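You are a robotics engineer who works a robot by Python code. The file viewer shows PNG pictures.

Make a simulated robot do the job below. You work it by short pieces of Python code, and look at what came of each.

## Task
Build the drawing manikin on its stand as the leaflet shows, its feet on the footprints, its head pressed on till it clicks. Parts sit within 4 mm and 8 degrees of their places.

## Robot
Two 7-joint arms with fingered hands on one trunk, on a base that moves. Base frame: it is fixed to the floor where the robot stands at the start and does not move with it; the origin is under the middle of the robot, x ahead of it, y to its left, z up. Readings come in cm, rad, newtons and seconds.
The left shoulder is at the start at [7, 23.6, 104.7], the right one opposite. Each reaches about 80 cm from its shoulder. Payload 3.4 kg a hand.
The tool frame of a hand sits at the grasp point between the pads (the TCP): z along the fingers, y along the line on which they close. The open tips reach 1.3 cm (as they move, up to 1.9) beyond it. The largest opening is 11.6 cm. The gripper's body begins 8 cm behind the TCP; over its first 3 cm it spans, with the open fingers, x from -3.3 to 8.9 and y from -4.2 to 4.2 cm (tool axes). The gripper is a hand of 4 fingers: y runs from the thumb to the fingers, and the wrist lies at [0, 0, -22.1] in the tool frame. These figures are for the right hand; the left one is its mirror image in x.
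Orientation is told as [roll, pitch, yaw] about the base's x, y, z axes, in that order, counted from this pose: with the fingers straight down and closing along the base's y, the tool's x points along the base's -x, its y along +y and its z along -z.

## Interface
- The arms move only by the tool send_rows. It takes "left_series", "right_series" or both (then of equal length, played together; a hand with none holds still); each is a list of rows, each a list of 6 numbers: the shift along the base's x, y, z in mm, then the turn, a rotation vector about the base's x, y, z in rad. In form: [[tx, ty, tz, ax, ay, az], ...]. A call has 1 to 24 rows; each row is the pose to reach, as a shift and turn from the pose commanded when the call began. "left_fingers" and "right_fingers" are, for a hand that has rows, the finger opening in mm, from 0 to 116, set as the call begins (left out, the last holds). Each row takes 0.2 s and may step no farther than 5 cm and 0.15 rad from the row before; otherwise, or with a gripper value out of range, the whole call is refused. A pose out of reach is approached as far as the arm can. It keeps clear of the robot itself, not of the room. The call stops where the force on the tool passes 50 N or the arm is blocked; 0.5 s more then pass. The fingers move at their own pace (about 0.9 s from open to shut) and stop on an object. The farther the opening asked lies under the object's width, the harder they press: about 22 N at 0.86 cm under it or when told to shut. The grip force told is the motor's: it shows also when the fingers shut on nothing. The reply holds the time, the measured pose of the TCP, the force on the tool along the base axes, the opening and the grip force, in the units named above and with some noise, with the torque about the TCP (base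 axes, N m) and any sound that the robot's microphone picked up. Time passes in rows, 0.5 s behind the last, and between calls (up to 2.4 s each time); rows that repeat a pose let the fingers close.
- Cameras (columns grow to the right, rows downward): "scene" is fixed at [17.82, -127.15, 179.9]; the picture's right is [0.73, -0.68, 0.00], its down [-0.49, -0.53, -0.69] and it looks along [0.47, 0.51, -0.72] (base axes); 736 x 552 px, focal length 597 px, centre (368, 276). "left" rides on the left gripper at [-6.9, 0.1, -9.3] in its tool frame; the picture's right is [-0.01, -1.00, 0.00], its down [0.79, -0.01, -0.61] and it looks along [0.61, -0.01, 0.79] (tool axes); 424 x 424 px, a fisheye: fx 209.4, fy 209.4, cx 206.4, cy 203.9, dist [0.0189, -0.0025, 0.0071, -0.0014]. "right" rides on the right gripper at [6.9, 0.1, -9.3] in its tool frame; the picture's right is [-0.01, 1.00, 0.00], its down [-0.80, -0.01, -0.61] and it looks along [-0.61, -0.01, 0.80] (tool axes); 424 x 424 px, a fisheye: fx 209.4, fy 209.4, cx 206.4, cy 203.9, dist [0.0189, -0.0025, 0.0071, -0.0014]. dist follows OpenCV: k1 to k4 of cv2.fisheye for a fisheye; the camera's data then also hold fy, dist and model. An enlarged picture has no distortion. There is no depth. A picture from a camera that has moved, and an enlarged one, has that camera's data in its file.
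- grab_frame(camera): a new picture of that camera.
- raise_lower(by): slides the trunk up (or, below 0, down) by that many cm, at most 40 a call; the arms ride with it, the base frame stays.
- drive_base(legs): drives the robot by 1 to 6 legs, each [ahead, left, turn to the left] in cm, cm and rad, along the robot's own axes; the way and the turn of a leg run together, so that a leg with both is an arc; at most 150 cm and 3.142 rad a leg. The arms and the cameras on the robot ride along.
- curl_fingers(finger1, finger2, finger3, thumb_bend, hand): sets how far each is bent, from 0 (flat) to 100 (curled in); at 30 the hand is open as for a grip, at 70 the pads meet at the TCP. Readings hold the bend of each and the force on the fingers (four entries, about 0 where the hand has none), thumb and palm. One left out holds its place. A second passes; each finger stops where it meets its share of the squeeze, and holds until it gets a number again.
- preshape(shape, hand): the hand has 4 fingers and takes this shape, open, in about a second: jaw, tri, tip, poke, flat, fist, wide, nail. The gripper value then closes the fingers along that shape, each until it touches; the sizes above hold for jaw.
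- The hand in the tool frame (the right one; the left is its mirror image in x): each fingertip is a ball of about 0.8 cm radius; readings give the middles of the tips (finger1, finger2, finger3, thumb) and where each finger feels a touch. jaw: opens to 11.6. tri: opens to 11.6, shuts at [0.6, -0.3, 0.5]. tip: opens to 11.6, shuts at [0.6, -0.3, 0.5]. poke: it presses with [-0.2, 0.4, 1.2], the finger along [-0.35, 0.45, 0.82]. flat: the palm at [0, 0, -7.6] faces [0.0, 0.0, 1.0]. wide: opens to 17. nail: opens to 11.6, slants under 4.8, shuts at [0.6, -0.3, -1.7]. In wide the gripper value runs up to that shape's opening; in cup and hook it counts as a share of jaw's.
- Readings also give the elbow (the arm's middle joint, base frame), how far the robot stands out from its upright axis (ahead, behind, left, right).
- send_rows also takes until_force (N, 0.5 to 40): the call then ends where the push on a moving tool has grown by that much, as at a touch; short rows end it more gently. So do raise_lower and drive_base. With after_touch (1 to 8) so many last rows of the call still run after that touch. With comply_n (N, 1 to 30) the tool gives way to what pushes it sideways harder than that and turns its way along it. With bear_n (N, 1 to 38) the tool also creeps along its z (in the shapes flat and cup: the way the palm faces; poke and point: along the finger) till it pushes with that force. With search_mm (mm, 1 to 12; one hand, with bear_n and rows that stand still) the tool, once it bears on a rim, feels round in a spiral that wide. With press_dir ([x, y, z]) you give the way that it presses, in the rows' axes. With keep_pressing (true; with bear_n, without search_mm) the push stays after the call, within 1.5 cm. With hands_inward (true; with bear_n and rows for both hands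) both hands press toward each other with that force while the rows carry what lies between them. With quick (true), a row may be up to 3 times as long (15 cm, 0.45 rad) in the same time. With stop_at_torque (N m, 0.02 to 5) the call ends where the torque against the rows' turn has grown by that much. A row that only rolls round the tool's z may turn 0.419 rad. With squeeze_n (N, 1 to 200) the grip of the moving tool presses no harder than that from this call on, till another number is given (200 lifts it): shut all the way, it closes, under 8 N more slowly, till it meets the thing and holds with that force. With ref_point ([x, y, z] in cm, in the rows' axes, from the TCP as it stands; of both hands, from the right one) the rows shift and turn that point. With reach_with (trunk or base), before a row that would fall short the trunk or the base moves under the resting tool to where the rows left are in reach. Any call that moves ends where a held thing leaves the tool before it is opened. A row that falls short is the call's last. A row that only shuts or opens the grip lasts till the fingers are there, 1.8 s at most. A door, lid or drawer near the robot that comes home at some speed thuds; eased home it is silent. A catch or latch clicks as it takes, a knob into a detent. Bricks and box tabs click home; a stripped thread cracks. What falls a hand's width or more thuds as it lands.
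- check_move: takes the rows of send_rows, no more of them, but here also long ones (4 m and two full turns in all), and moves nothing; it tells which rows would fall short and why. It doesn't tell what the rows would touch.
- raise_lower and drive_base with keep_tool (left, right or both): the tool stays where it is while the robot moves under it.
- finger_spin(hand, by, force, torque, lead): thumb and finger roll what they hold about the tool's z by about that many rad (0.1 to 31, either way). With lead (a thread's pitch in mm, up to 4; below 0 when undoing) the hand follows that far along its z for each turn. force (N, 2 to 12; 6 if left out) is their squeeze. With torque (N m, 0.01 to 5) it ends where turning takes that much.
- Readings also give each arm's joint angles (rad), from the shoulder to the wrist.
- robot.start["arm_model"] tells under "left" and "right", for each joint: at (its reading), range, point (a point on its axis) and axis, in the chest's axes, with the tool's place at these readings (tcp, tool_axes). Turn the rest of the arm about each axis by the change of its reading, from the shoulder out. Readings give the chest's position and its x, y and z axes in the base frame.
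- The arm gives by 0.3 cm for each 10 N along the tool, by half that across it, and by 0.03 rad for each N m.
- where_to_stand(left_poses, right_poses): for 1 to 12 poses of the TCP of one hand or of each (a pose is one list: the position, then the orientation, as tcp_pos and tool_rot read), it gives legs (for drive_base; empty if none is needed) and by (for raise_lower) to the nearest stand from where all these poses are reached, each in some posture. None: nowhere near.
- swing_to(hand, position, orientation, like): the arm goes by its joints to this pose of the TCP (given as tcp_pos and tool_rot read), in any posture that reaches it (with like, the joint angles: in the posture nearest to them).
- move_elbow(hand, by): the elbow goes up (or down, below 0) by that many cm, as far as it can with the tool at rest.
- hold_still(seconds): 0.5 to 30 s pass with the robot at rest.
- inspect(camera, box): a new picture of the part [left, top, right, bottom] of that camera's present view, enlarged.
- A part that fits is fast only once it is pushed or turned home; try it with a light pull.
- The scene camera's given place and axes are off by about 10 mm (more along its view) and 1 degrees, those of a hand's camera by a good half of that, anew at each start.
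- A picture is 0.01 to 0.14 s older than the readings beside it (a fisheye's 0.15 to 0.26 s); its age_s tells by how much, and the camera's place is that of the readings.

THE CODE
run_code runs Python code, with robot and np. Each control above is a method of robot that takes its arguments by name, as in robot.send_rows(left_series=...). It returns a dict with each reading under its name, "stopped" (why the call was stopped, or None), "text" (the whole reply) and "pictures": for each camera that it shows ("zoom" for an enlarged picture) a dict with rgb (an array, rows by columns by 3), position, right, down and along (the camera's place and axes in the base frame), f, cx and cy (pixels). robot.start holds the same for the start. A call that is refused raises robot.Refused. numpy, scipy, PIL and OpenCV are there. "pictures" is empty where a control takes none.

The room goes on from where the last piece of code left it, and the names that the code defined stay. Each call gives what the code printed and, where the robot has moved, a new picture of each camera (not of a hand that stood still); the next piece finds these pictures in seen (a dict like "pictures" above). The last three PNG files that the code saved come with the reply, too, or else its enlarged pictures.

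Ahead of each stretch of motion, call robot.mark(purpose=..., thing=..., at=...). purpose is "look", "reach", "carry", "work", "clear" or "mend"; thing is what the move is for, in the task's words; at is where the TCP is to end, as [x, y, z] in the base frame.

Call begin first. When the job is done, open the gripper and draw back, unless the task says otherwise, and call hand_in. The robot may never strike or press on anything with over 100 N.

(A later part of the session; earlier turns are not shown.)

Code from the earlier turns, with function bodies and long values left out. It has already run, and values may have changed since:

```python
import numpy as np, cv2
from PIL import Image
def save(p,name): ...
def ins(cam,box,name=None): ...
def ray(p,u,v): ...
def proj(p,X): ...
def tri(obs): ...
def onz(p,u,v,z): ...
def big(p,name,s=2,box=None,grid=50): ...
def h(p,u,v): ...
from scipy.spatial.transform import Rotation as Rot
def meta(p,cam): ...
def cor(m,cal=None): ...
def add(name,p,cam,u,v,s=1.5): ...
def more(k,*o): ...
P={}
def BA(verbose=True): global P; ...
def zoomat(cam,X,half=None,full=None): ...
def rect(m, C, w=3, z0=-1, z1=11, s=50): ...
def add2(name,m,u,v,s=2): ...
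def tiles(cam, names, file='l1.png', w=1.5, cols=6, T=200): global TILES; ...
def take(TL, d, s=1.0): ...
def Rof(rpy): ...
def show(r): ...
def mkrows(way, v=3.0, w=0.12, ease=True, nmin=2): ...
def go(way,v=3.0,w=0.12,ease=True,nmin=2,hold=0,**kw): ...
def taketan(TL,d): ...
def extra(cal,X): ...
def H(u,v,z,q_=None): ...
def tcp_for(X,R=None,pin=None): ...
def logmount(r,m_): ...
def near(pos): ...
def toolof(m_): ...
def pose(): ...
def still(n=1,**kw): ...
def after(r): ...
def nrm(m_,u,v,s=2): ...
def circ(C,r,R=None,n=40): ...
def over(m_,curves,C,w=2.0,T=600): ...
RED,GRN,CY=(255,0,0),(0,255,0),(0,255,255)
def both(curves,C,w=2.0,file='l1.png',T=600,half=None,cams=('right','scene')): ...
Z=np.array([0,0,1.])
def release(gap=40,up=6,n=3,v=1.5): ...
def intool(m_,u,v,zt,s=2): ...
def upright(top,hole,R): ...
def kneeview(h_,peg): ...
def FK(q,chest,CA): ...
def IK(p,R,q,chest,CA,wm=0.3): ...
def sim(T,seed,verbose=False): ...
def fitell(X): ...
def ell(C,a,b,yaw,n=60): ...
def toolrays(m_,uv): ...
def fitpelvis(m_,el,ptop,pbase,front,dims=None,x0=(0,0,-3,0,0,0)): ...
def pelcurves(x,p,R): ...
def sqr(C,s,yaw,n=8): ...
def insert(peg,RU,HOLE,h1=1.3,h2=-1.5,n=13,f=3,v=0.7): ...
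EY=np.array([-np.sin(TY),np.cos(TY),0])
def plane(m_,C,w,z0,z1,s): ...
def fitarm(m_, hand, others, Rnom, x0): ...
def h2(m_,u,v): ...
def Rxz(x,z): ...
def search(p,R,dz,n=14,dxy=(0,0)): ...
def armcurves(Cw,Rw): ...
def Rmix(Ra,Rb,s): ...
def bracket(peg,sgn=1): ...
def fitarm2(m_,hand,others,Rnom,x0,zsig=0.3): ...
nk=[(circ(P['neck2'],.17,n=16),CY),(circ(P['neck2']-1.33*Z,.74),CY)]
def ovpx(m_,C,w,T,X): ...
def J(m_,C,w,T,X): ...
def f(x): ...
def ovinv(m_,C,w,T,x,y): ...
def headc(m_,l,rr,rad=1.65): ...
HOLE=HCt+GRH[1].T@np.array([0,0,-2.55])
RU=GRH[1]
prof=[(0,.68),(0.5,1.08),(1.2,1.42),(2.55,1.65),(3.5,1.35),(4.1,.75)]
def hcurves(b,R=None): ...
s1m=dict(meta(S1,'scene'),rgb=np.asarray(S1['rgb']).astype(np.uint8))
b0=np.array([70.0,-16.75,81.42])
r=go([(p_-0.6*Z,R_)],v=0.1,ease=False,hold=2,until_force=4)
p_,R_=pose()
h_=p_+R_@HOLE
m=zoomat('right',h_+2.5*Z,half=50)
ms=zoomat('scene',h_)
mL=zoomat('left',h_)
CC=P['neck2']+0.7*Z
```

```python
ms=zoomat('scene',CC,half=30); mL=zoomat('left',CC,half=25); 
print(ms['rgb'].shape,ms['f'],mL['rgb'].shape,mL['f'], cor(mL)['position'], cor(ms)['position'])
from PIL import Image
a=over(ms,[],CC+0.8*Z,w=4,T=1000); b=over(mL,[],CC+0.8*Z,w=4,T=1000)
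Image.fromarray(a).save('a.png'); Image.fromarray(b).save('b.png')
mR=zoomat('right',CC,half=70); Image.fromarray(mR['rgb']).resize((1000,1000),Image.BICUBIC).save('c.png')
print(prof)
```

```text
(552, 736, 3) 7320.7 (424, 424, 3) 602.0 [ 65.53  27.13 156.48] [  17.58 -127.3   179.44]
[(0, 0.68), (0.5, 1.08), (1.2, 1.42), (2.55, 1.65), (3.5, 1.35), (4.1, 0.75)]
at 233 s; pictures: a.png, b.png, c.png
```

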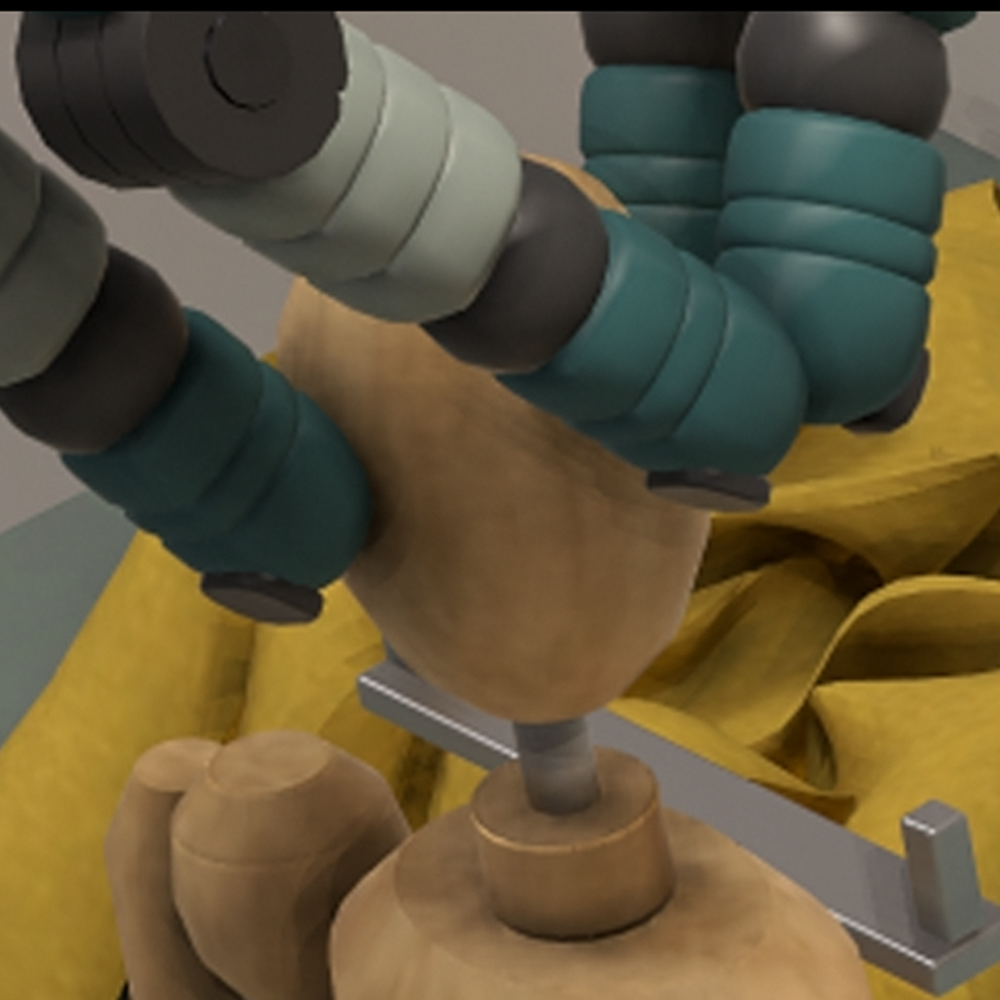

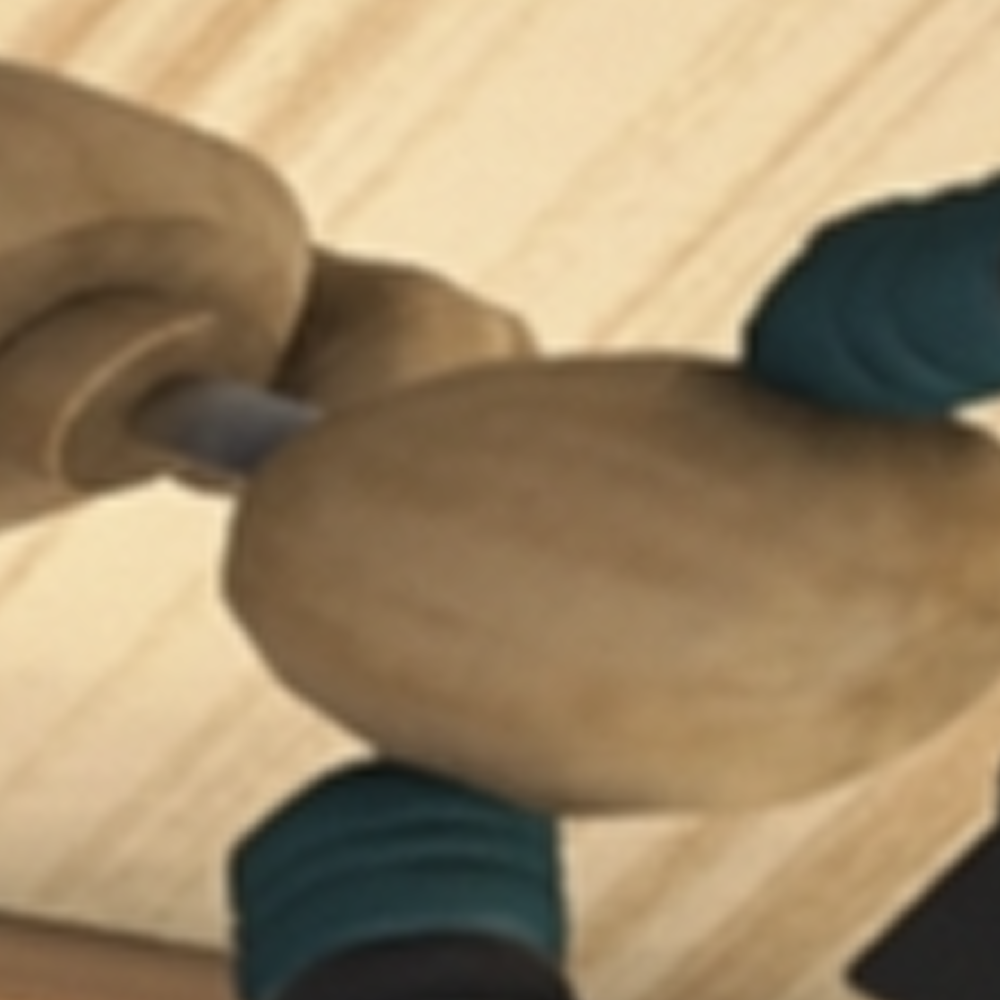

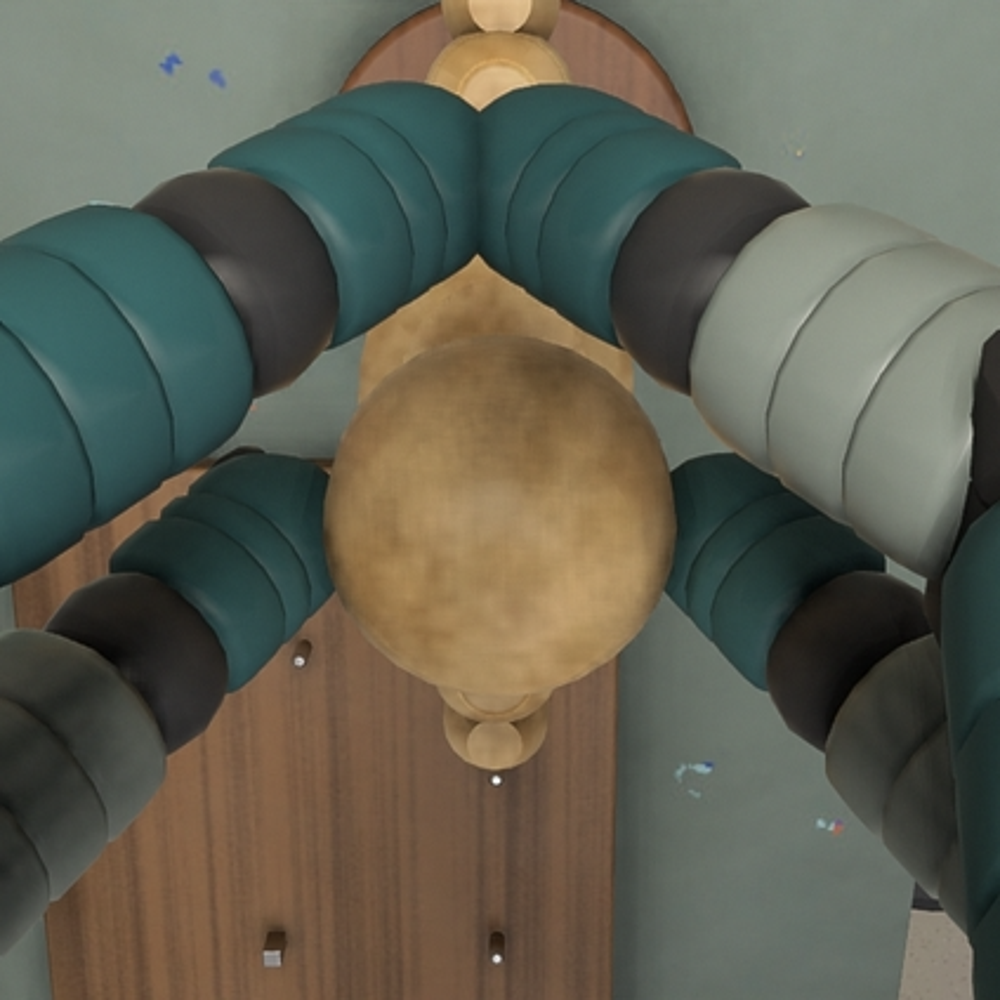

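```python
from scipy.optimize import least_squares
from scipy.spatial import ConvexHull
C2=CC+0.8*Z
def pts_(m_,C,w,L): return np.array([ovinv(m_,C,w,1000,x,y)[1:] for x,y in L])
S_s=pts_(ms,C2,4,[(300,278),(277,340),(345,580),(385,640),(415,672),(470,705),(520,722),(575,718),(615,698),(675,635),(697,570),(710,515),(525,155),(580,168),(628,212)])
S_l=pts_(mL,C2,4,[(225,570),(240,500),(265,460),(325,417),(400,385),(480,363),(560,355),(660,354),(740,362),(240,620),(285,685),(375,748),(540,810),(650,812),(770,808),(870,778),(990,700)])
b0=np.array([70,-16.75,81.42])
S_t=pts_(s1m,b0+2*Z,2.8,[(163,375),(215,210),(330,115),(480,83),(600,115),(730,250),(785,450),(770,630),(700,770),(540,862),(400,835),(280,700),(200,530)])
sc=mR['rgb'].shape[0]/1000
S_r=np.array([(325,515),(678,515),(500,334),(500,694),(375,390),(625,388),(370,635),(630,638)])*sc-0.5*(1-sc)
zs=np.array([0,0.5,1.2,1.9,2.55,3.1,3.6,4.0,4.3]); r0=np.array([.68,1.08,1.42,1.6,1.65,1.57,1.3,.85,.2])
ang=np.linspace(0,2*np.pi,72,endpoint=False)
def sil(q,b,R,rs):
    X=np.concatenate([b+(np.c_[r*np.cos(ang),r*np.sin(ang),0*ang+z])@R.T for z,r in zip(zs,rs)])
    U=proj(q,X); return ConvexHull(U).equations
def dist(q,b,R,rs,S):
    E=sil(q,b,R,rs); ppc=q['f']/((b-q['position'])@q['along'])
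    return (S@E[:,:2].T+E[:,2]).max(1)/ppc
qs,ql,qr,qt=cor(ms),cor(mL),cor(mR),cor(s1m)
nb=np.array([66.92,-29.44,111.53])
# local reference: neck base in each view
def shift(q,uv,X): return proj(q,X)[0]-uv
ds=shift(qs,pts_(ms,C2,4,[(564,795)])[0],nb); dl=shift(ql,pts_(mL,C2,4,[(178,413)])[0],nb)
print(ds/(qs['f']/128),dl/(ql['f']/70))
def res(x,use_r=0):
    b=x[:3]; R=Rot.from_rotvec([x[3],x[4],0]).as_matrix(); rs=r0+x[5:14]; bt=b0+np.array([x[14],x[15],0])
    return np.r_[dist(qs,b,R,rs,S_s+ds)/0.02,dist(ql,b,R,rs,S_l+dl)/0.04,dist(qt,bt,np.eye(3),rs,S_t)/0.02,x[5:14]/0.15,x[3:5]/0.1,x[14:16]/0.5]
f=least_squares(res,np.r_[66.95,-29.45,112.7,np.zeros(13)])
print(np.round(f.x[:3]-nb,3),np.degrees(f.x[3:5]),r0+f.x[5:14],f.x[14:],np.sqrt(np.mean(f.fun**2)))
print(np.sqrt(np.diag(np.linalg.inv(f.jac.T@f.jac)))[:5])
print(np.round(f.fun,1))
b=f.x[:3]; R=Rot.from_rotvec([f.x[3],f.x[4],0]).as_matrix(); rs=r0+f.x[5:14]
print('right cam resid',dist(qr,b,R,rs,S_r))
pegc=[(circ(nb+Z*z,0.3,None,n=36),CY) for z in (0,.65,1.3)]+[(circ(nb,0.74,None,n=60),CY)]
hc=[(circ(b+R[:,2]*z,r,R,n=60),RED) for z,r in zip(zs,rs)]
Image.fromarray(over(ms,pegc+hc,C2,w=4,T=1000)).save('a.png'); Image.fromarray(over(mL,pegc+hc,C2,w=4,T=1000)).save('b.png')
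```

```text
[-0.05  0.08] [-0.31 -0.35]
[-0.06 -0.2   1.27] [2.13 0.32] [0.72 1.16 1.44 1.61 1.62 1.63 1.3  1.23 0.2 ] [-0.05 -0.01] 0.7469669819501925
[0.02 0.03 0.02 0.01 0.01]
[-0.4  0.6 -0.2  0.1 -0.8 -0.6 -0.1  0.2 -0.2  0.1  0.4  1.   0.1  0.7 -0.3  0.6  0.1  0.9  0.2  0.2 -0.7 -0.6 -1.  -1.6 -0.3  1.   0.3 -0.2 -0.5 -0.5 -0.2
 -0.3  0.3  0.5 -0.4  0.7  0.1 -0.2  1.   0.3 -1.6 -0.   2.7 -1.  -0.8  0.3  0.6  0.1  0.1 -0.2  0.4  0.   2.5  0.   0.4  0.1 -0.1 -0. ]
right cam resid [ 0.08 -0.12  0.03 -0.05  0.12 -0.05  0.02 -0.13]
at 233 s; pictures: a.png, b.png
```

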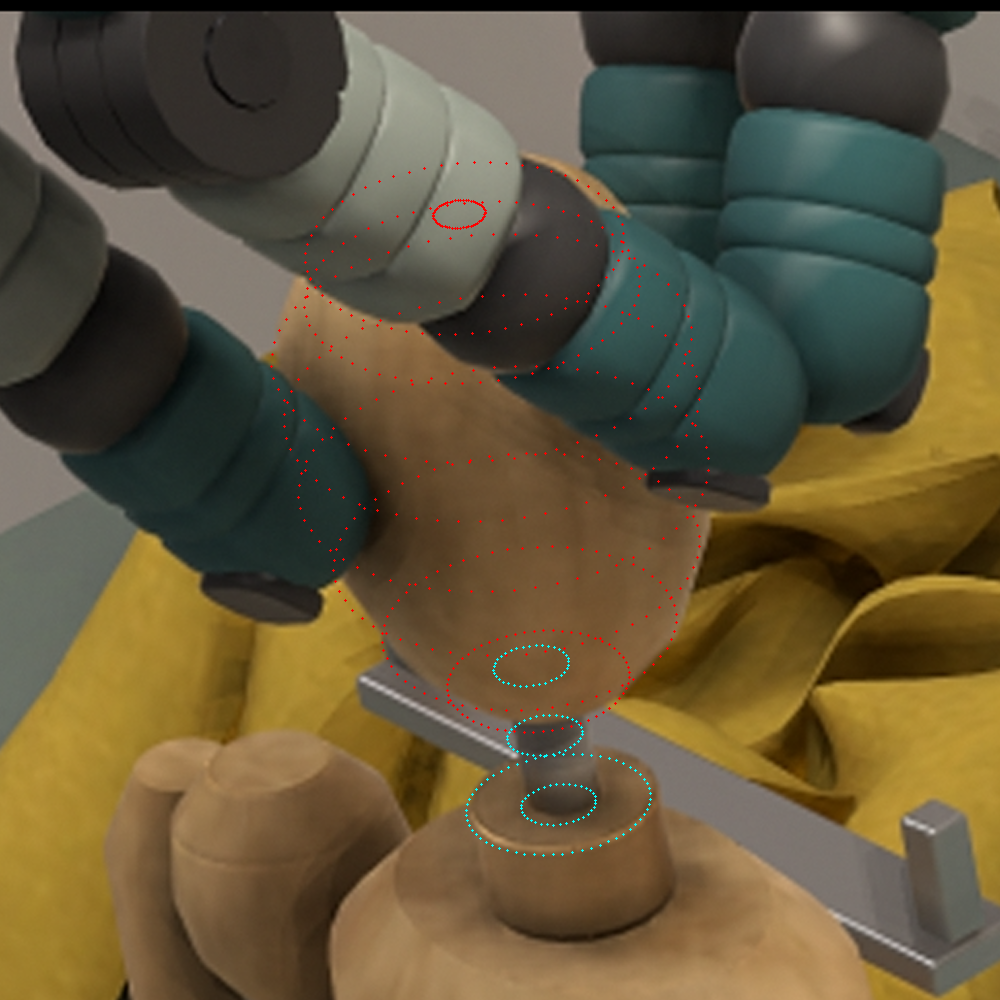

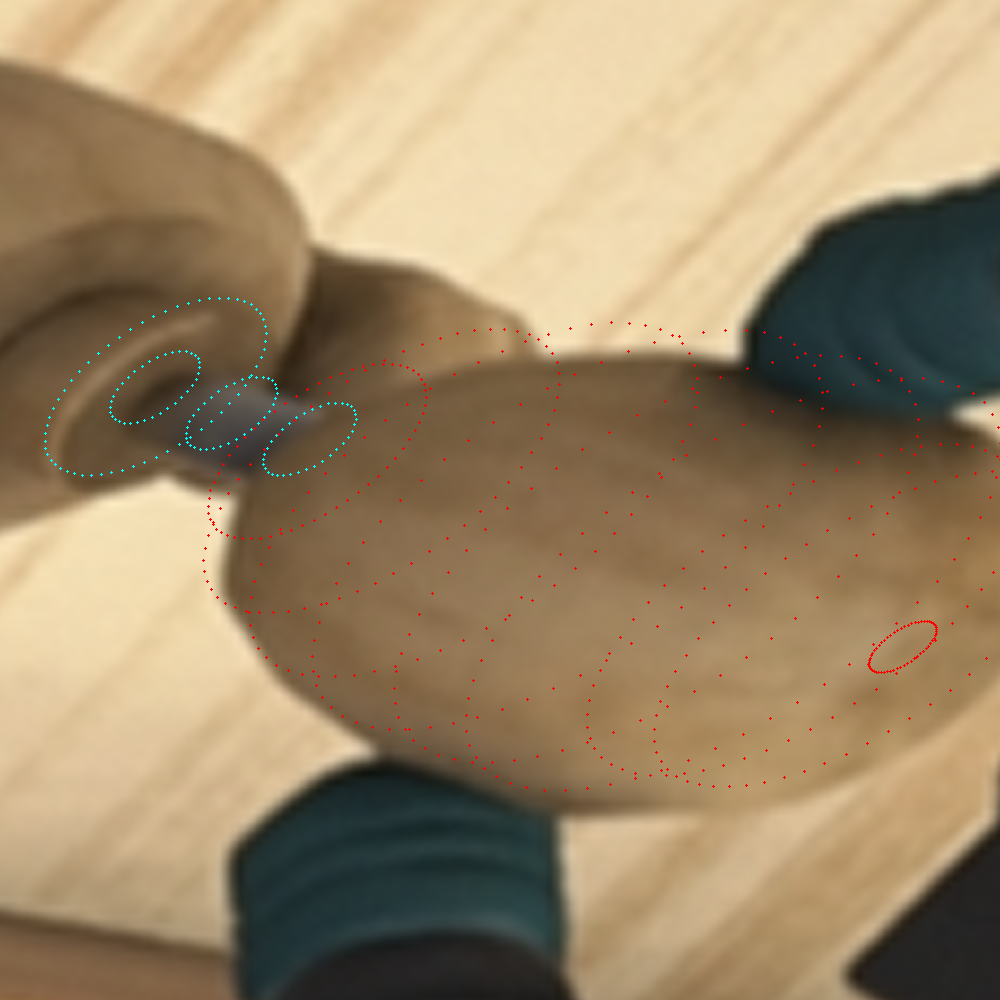

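```python
mR2=zoomat('right',CC,half=85); qr2=cor(mR2)
print(qr2['position'], P['sR'],P['sL'],P['neck2'])
im=cv2.resize(mR2['rgb'],(1200,1200),interpolation=cv2.INTER_CUBIC); k=1200/mR2['rgb'].shape[0]
def dr(X,col):
    for a in (proj(qr2,X)+.5)*k-.5: cv2.circle(im,(int(round(a[0])),int(round(a[1]))),1,col,-1)
dr(circ(b+R[:,2]*2.7,1.64,R,n=80),RED); dr(circ(nb+Z*4.0,1.64,None,n=80),CY)
for s in (1,-1):
    for d,z,r in ((4.2,110.3,0.55),(5.75,109.9,0.45)):
        dr(circ(np.r_[(nb+s*d*EY)[:2],z],r,None,n=40),CY)
Image.fromarray(im).save('a.png')
print((proj(qr2,np.r_[qr2['position'][:2],80])+.5)*k)
```

```text
[ 67.51 -33.93 127.71] [ 67.53 -33.3  109.61] [ 66.34 -25.6  109.58] [ 66.94 -29.43 112.84]
[[617.25 169.58]]
at 236 s; pictures: a.png
```

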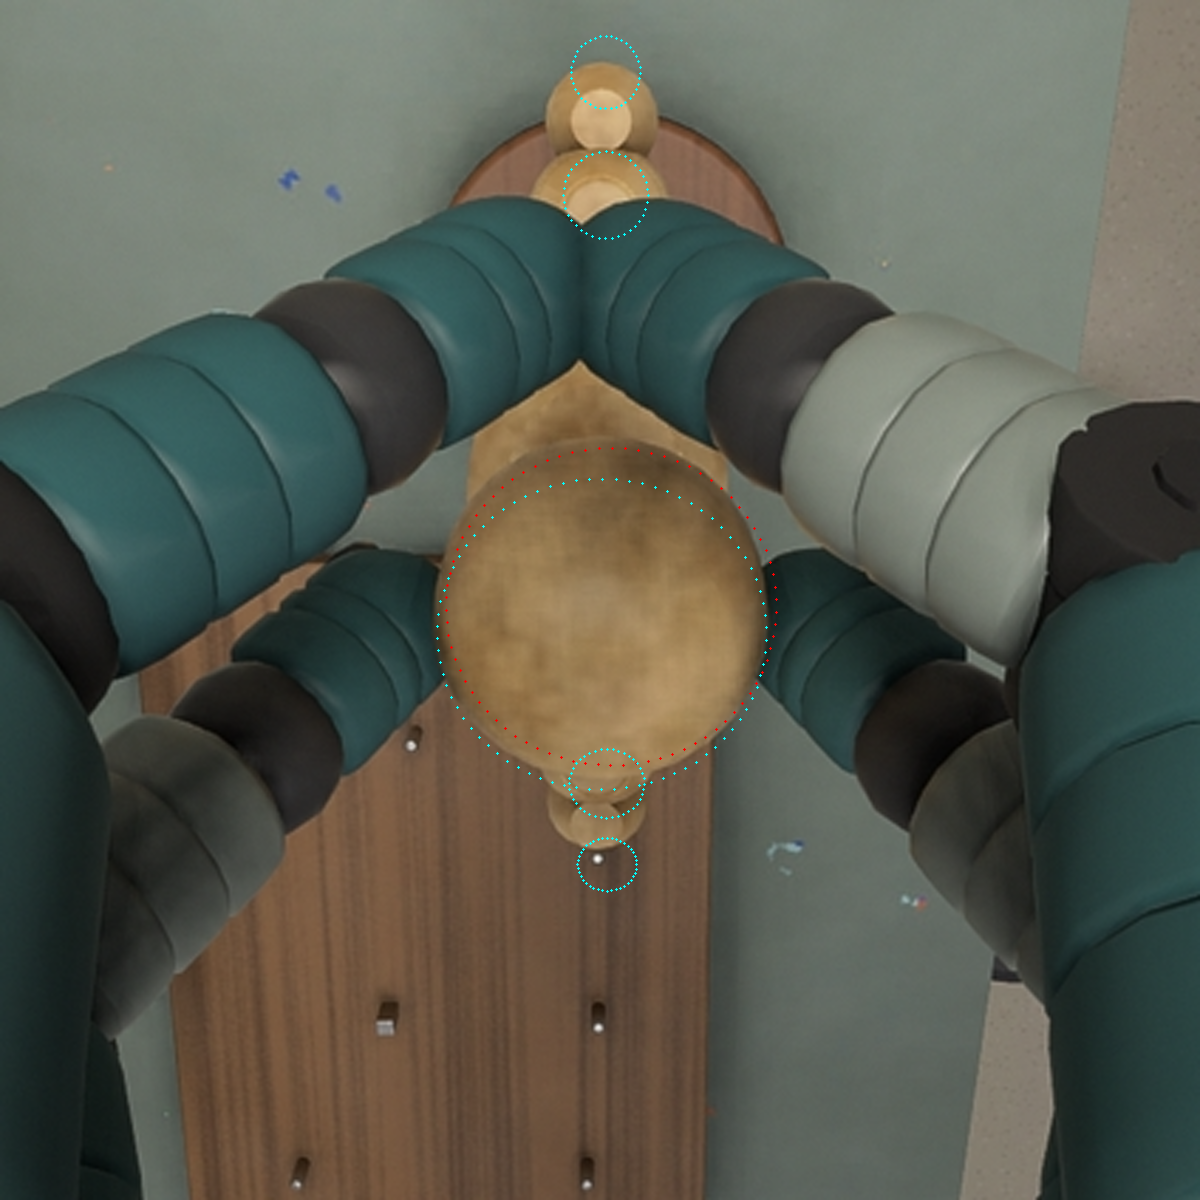

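```python
robot.mark(purpose='work',thing='head',at=[67.45,-30.85,115.1])
rows=[[0,0,2.0,0,0,0],[0.4,1.2,2.5,0,0,0],[0.7,2.0,1.8,0,0,0]]+[[0.7,2.0,float(z),0,0,0] for z in np.arange(0.8,-14.5,-1.2)]
print(len(rows))
r=robot.send_rows(right_series=rows,until_force=3); show(r); after(r)
p_,R_=pose(); print(p_,p_+R_@HOLE)
ms=zoomat('scene',CC,half=30); mL=zoomat('left',CC,half=25)
Image.fromarray(np.hstack([over(ms,[],C2,w=4,T=700),over(mL,[],C2,w=4,T=700)])).save('a.png')
```

```text
16
stop: None | t 239.2 tcp [67.31, -30.85, 115.08] rot [-0.06 22.23 99.29] F [0.6, 0.8, 1.9] T [0.06, 0.01, -0.02] gap 1.03 grip 6.9
   tips [[1.9, 0.56, 0.4], [-1.92, 2.09, 0.51], [-1.92, -2.13, 0.44], [1.9, -0.68, 0.39]] ff [0.0, 6.4, 6.5, 0.0, 0.0, 0.0]
    right_touch: [-, [-1.88, 1.62, 0.52], [-1.77, -1.66, 0.64], -]
    right_joint angles: [1.852, 1.492, -1.881, 1.878, -1.908, 1.712, 0.469]
    right joints allow a turn about the tool's z of: [2.443, -3.491]
    heard: snap
[ 67.27 -30.82 115.06] [ 66.88 -29.35 111.36]
at 240 s; pictures: scene, right, a.png
```

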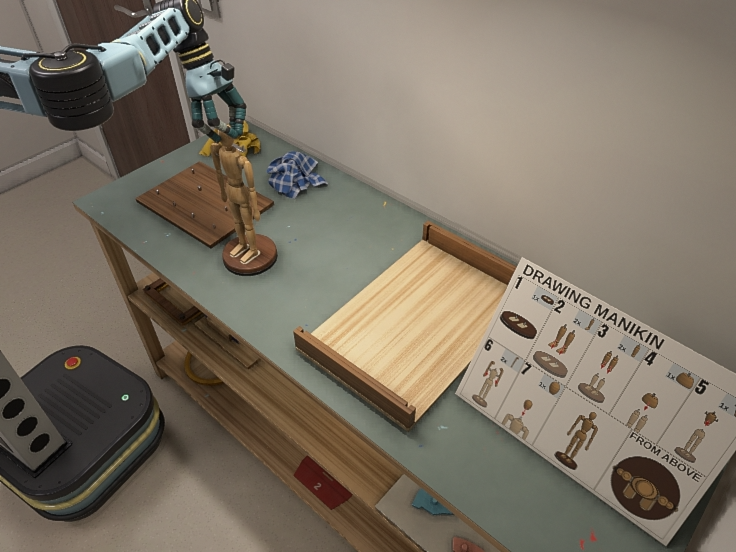

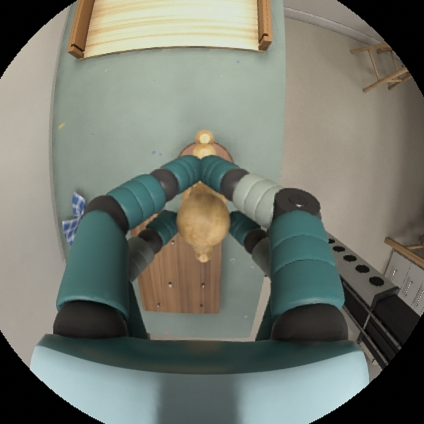

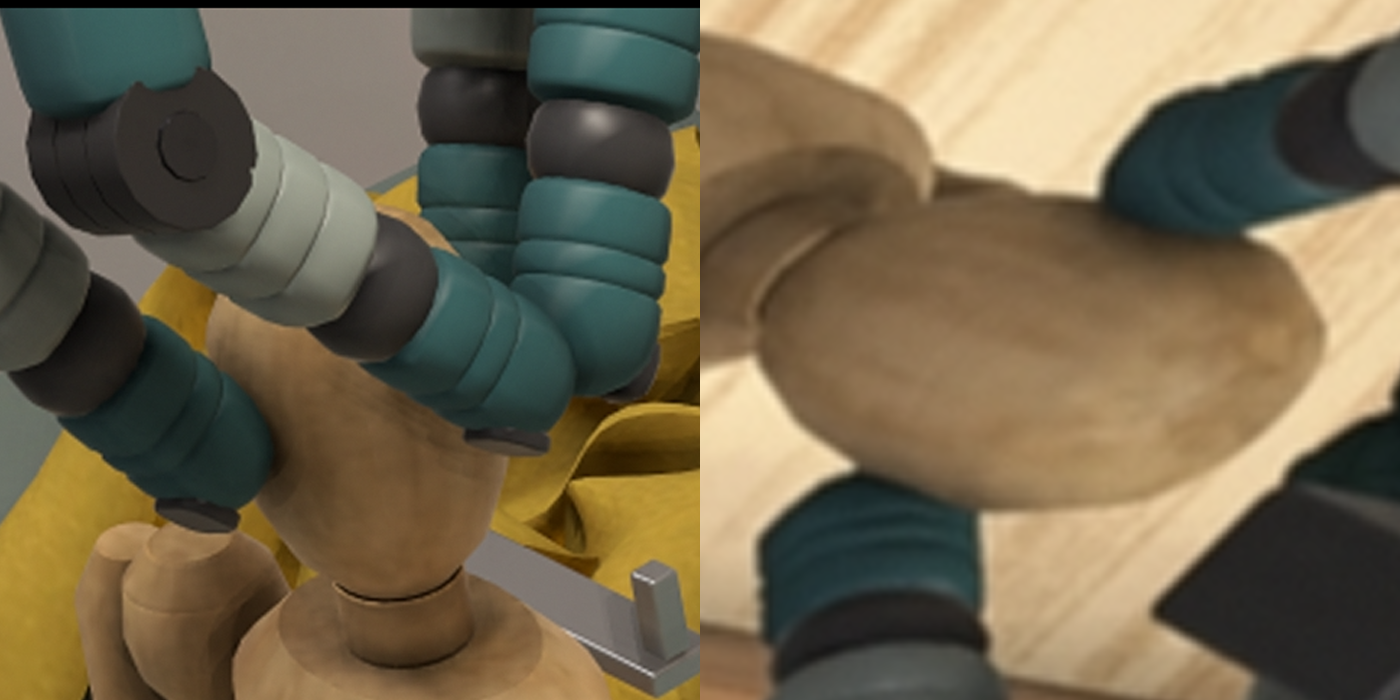

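```python
robot.mark(purpose='work',thing='head',at=[67.3,-30.85,115.0])
r=robot.send_rows(right_series=[[0,0,-z,0,0,0] for z in (0.6,1.2,1.8,2.4)],until_force=4); show(r)
C3=np.array([66.9,-29.45,108.5])
m0=zoomat('scene',C3,half=50); pz0=pose()[0]
r=robot.send_rows(right_series=[[0,0,z,0,0,0] for z in (1.0,2.0,3.0,3.8,3.8,3.8)]); show(r)
m1=zoomat('scene',C3,half=50); print(pz0,pose()[0])
Image.fromarray(np.hstack([over(m0,[],C3,w=7,T=800),over(m1,[],C3,w=7,T=800)])).save('a.png')
```

```text
stop: stopped in row 4 (right hand): the force on the tool changed by as much as was asked; the commanded pose now lies on the row's line, as far along as the tool got | t 241.5 tcp [67.27, -30.73, 115.06] rot [-0.11 22.23 99.41] F [-1.0, 0.7, 3.0] T [0.02, 0.01, -0.02] gap 1.04 grip 6.5
   tips [[1.9, 0.56, 0.4], [-1.92, 2.09, 0.51], [-1.92, -2.13, 0.44], [1.9, -0.68, 0.39]] ff [0.0, 6.6, 6.5, 0.1, 0.0, 0.0]
    right_touch: [-, [-1.8, 1.68, 0.61], [-1.79, -1.59, 0.64], -]
    right_joint angles: [1.847, 1.489, -1.878, 1.874, -1.904, 1.712, 0.471]
    right joints allow a turn about the tool's z of: [2.443, -3.491]
    stopped in row 4 (right hand): the force on the tool changed by as much as was asked; the commanded pose now lies on the row's line, as far along as the tool got
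stop: None | t 243.1 tcp [67.37, -30.9, 115.28] rot [-0.06 22.29 99.41] F [0.2, -0.1, -1.5] T [-0.04, 0.02, 0.02] gap 1.04 grip 7.1
   tips [[1.9, 0.56, 0.4], [-1.92, 2.09, 0.51], [-1.92, -2.13, 0.44], [1.9, -0.68, 0.39]] ff [0.2, 5.4, 5.4, 0.1, 0.0, 0.1]
    right_mean force: [0.28, 0.04, -0.8]
    right_touch: [-, [-1.82, 1.56, 0.59], [-1.83, -1.6, 0.63], -]
    right_joint angles: [1.852, 1.492, -1.871, 1.88, -1.906, 1.721, 0.466]
    right joints allow a turn about the tool's z of: [2.443, -3.316]
[ 67.24 -30.84 114.98] [ 67.25 -30.82 115.27]
at 244 s; pictures: scene, right, a.png
```

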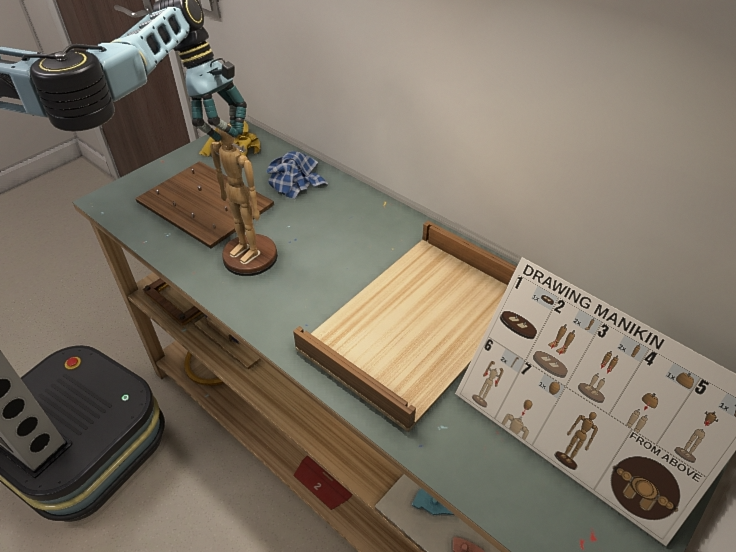

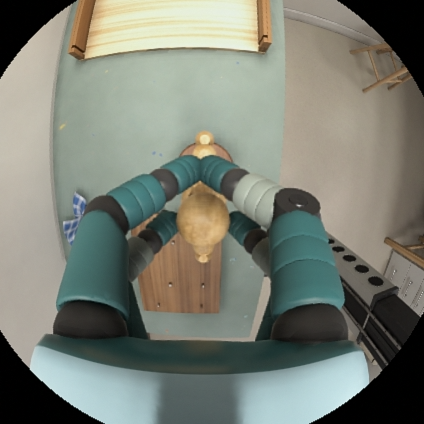

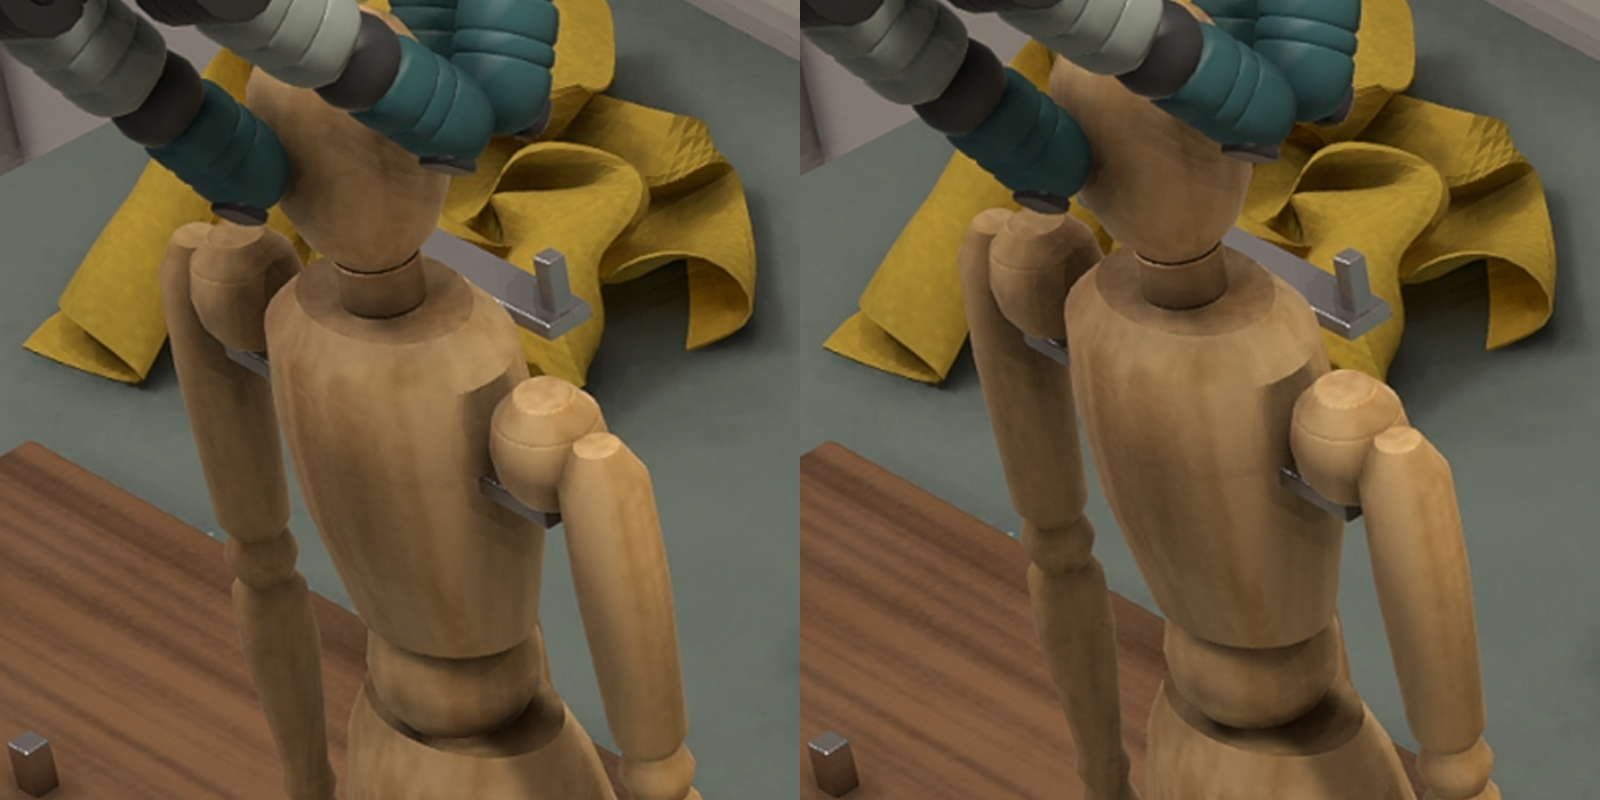

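```python
robot.mark(purpose='work',thing='head',at=[67.3,-30.85,115.0])
r=robot.send_rows(right_series=[[0,0,-z,0,0,0] for z in (1.0,2.0,2.7,3.2)],until_force=2.5); show(r)
p0,R0=pose(); print(p0)
way=[(p0+np.array([0,0.8,4.0]),R0),(p0+np.array([-2,1.8,8.0]),R0),(p0+np.array([-7,3,10.5]),R0),(p0+np.array([-15,4,11.0]),R0)]
rows=[[0]*6]*3+mkrows(way,v=1.8)
print(len(rows)); print(robot.check_move(right_series=rows)['text'])
```

```text
stop: None | t 244.8 tcp [67.36, -30.88, 115.03] rot [-0.06 22.29 99.41] F [0.4, -0.2, 1.0] T [-0.01, -0.01, -0.03] gap 1.04 grip 7.3
   tips [[1.9, 0.56, 0.4], [-1.92, 2.09, 0.51], [-1.92, -2.13, 0.44], [1.9, -0.68, 0.39]] ff [0.0, 6.1, 6.1, 0.0, 0.1, 0.0]
    right_touch: [-, [-1.89, 1.6, 0.58], [-1.75, -1.62, 0.62], -]
    right_joint angles: [1.843, 1.492, -1.873, 1.878, -1.908, 1.712, 0.469]
    right joints allow a turn about the tool's z of: [2.443, -3.491]
[ 67.22 -30.85 115.04]
18
right hand would fall short: row 12, 13, 14, 15, 16, 17, 18 (row 12: joint 6 at its end (1 is at the shoulder); short by 1.5 cm and 0.0 rad; another posture of the arm reaches the last pose; with reach_with the robot looks for a place from which the rows are in reach)
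right fingertips at the last pose, as now bent (base frame): [[52.1, -28.8, 126.4], [49.9, -25.6, 124.9], [54.1, -24.9, 124.9], [53.3, -28.6, 126.4]]
at 245 s; pictures: scene
```

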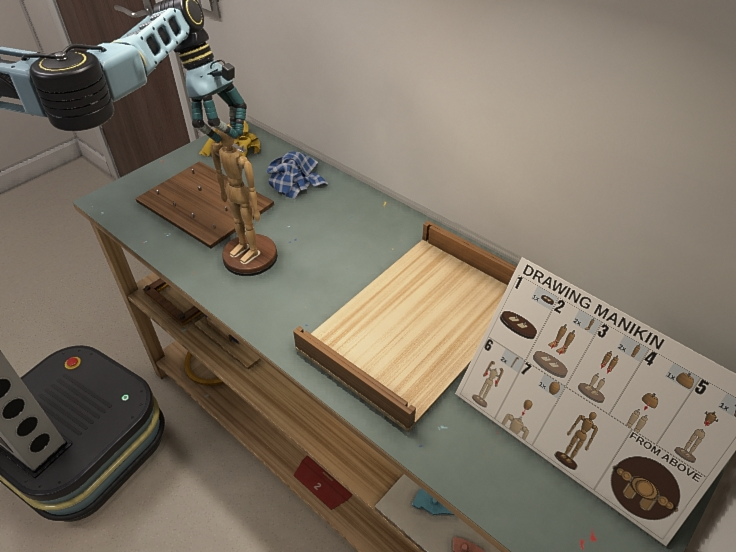

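```python
def Ry_(d): return Rot.from_euler('y',d,degrees=True).as_matrix()
for a in (-12,-20,-28):
    way=[(p0+np.array([0,0.8,4.0]),R0),(p0+np.array([-1.5,1.6,7.5]),Ry_(a*.2)@R0),(p0+np.array([-6,2.5,10.0]),Ry_(a*.6)@R0),(p0+np.array([-13,3,11.0]),Ry_(a)@R0)]
    rows=[[0]*6]*3+mkrows(way,v=1.8)
    print(a,len(rows),robot.check_move(right_series=rows)['text'])
```

```text
-12 17 every row is in reach
right fingertips at the last pose, as now bent (base frame): [[54.0, -29.8, 126.3], [52.1, -26.6, 124.4], [56.3, -25.9, 125.3], [55.2, -29.6, 126.6]]
-20 17 right hand would fall short: row 15, 16, 17 (row 15: joint 4, 6 at its end (1 is at the shoulder); short by 0.7 cm and 0.017 rad; the last pose is in reach with the trunk moved by -5.0 cm; with reach_with the robot looks for a place from which the rows are in reach)
right fingertips at the last pose, as now bent (base frame): [[54.0, -29.8, 126.3], [52.4, -26.6, 124.2], [56.4, -25.9, 125.6], [55.1, -29.6, 126.7]]
-28 17 right hand would fall short: row 14, 15, 16, 17 (row 14: joint 4 at its end (1 is at the shoulder); short by 0.7 cm and 0.017 rad; the last pose is in reach with the trunk moved by -10.0 cm; with reach_with the robot looks for a place from which the rows are in reach)
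right fingertips at the last pose, as now bent (base frame): [[54.0, -29.8, 126.2], [52.6, -26.6, 123.9], [56.4, -25.9, 125.9], [55.0, -29.6, 126.8]]
at 248 s; pictures: scene
```

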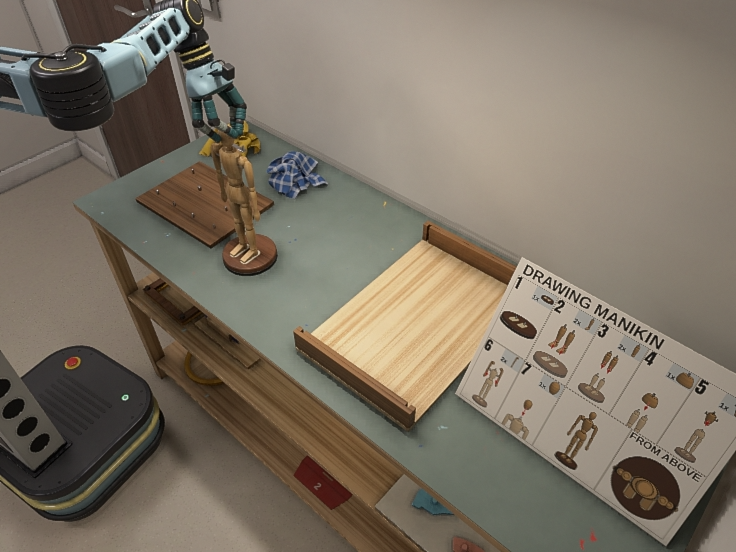

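```python
a=-12
way=[(p0+np.array([0,0.8,4.0]),R0),(p0+np.array([-1.5,1.6,7.5]),Ry_(a*.2)@R0),(p0+np.array([-6,2.5,10.0]),Ry_(a*.6)@R0),(p0+np.array([-13,3,11.0]),Ry_(a)@R0)]
rows=[[0]*6]*3+mkrows(way,v=1.8)
robot.mark(purpose='clear',thing='head',at=[float(x) for x in way[-1][0]])
r=robot.send_rows(right_series=rows,right_fingers=62); show(r)
A=zoomat('scene',[66.9,-29.5,107],half=62); B=zoomat('scene',[66.9,-29.5,90],half=62)
Image.fromarray(np.vstack([A['rgb'],B['rgb']])).save('a.png')
Lf=zoomat('left',[66.9,-29.5,99],half=50); Image.fromarray(Lf['rgb']).resize((1000,1000),Image.BICUBIC).save('b.png')
Rf=zoomat('right',[66.9,-29.5,102],half=60); Image.fromarray(Rf['rgb']).resize((1000,1000),Image.BICUBIC).save('c.png')
```

```text
stop: None | t 254.2 tcp [54.42, -27.82, 126.01] rot [-13.46  23.66  94.31] F [0.5, -0.4, 0.0] T [-0.04, 0.0, 0.0] gap 6.17 grip 0.1
   tips [[1.89, 3.89, 0.48], [-1.88, 3.86, 0.41], [-1.93, -3.89, 0.49], [1.95, -3.94, 0.49]] ff [0.1, 0.0, 0.1, 0.0, 0.0, 0.0]
    right_joint angles: [1.803, 1.88, -1.347, 2.52, -1.733, 2.0, 0.646]
    right joints allow a turn about the tool's z of: [2.269, -3.665]
at 254 s; pictures: scene, right, a.png, b.png, c.png
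```

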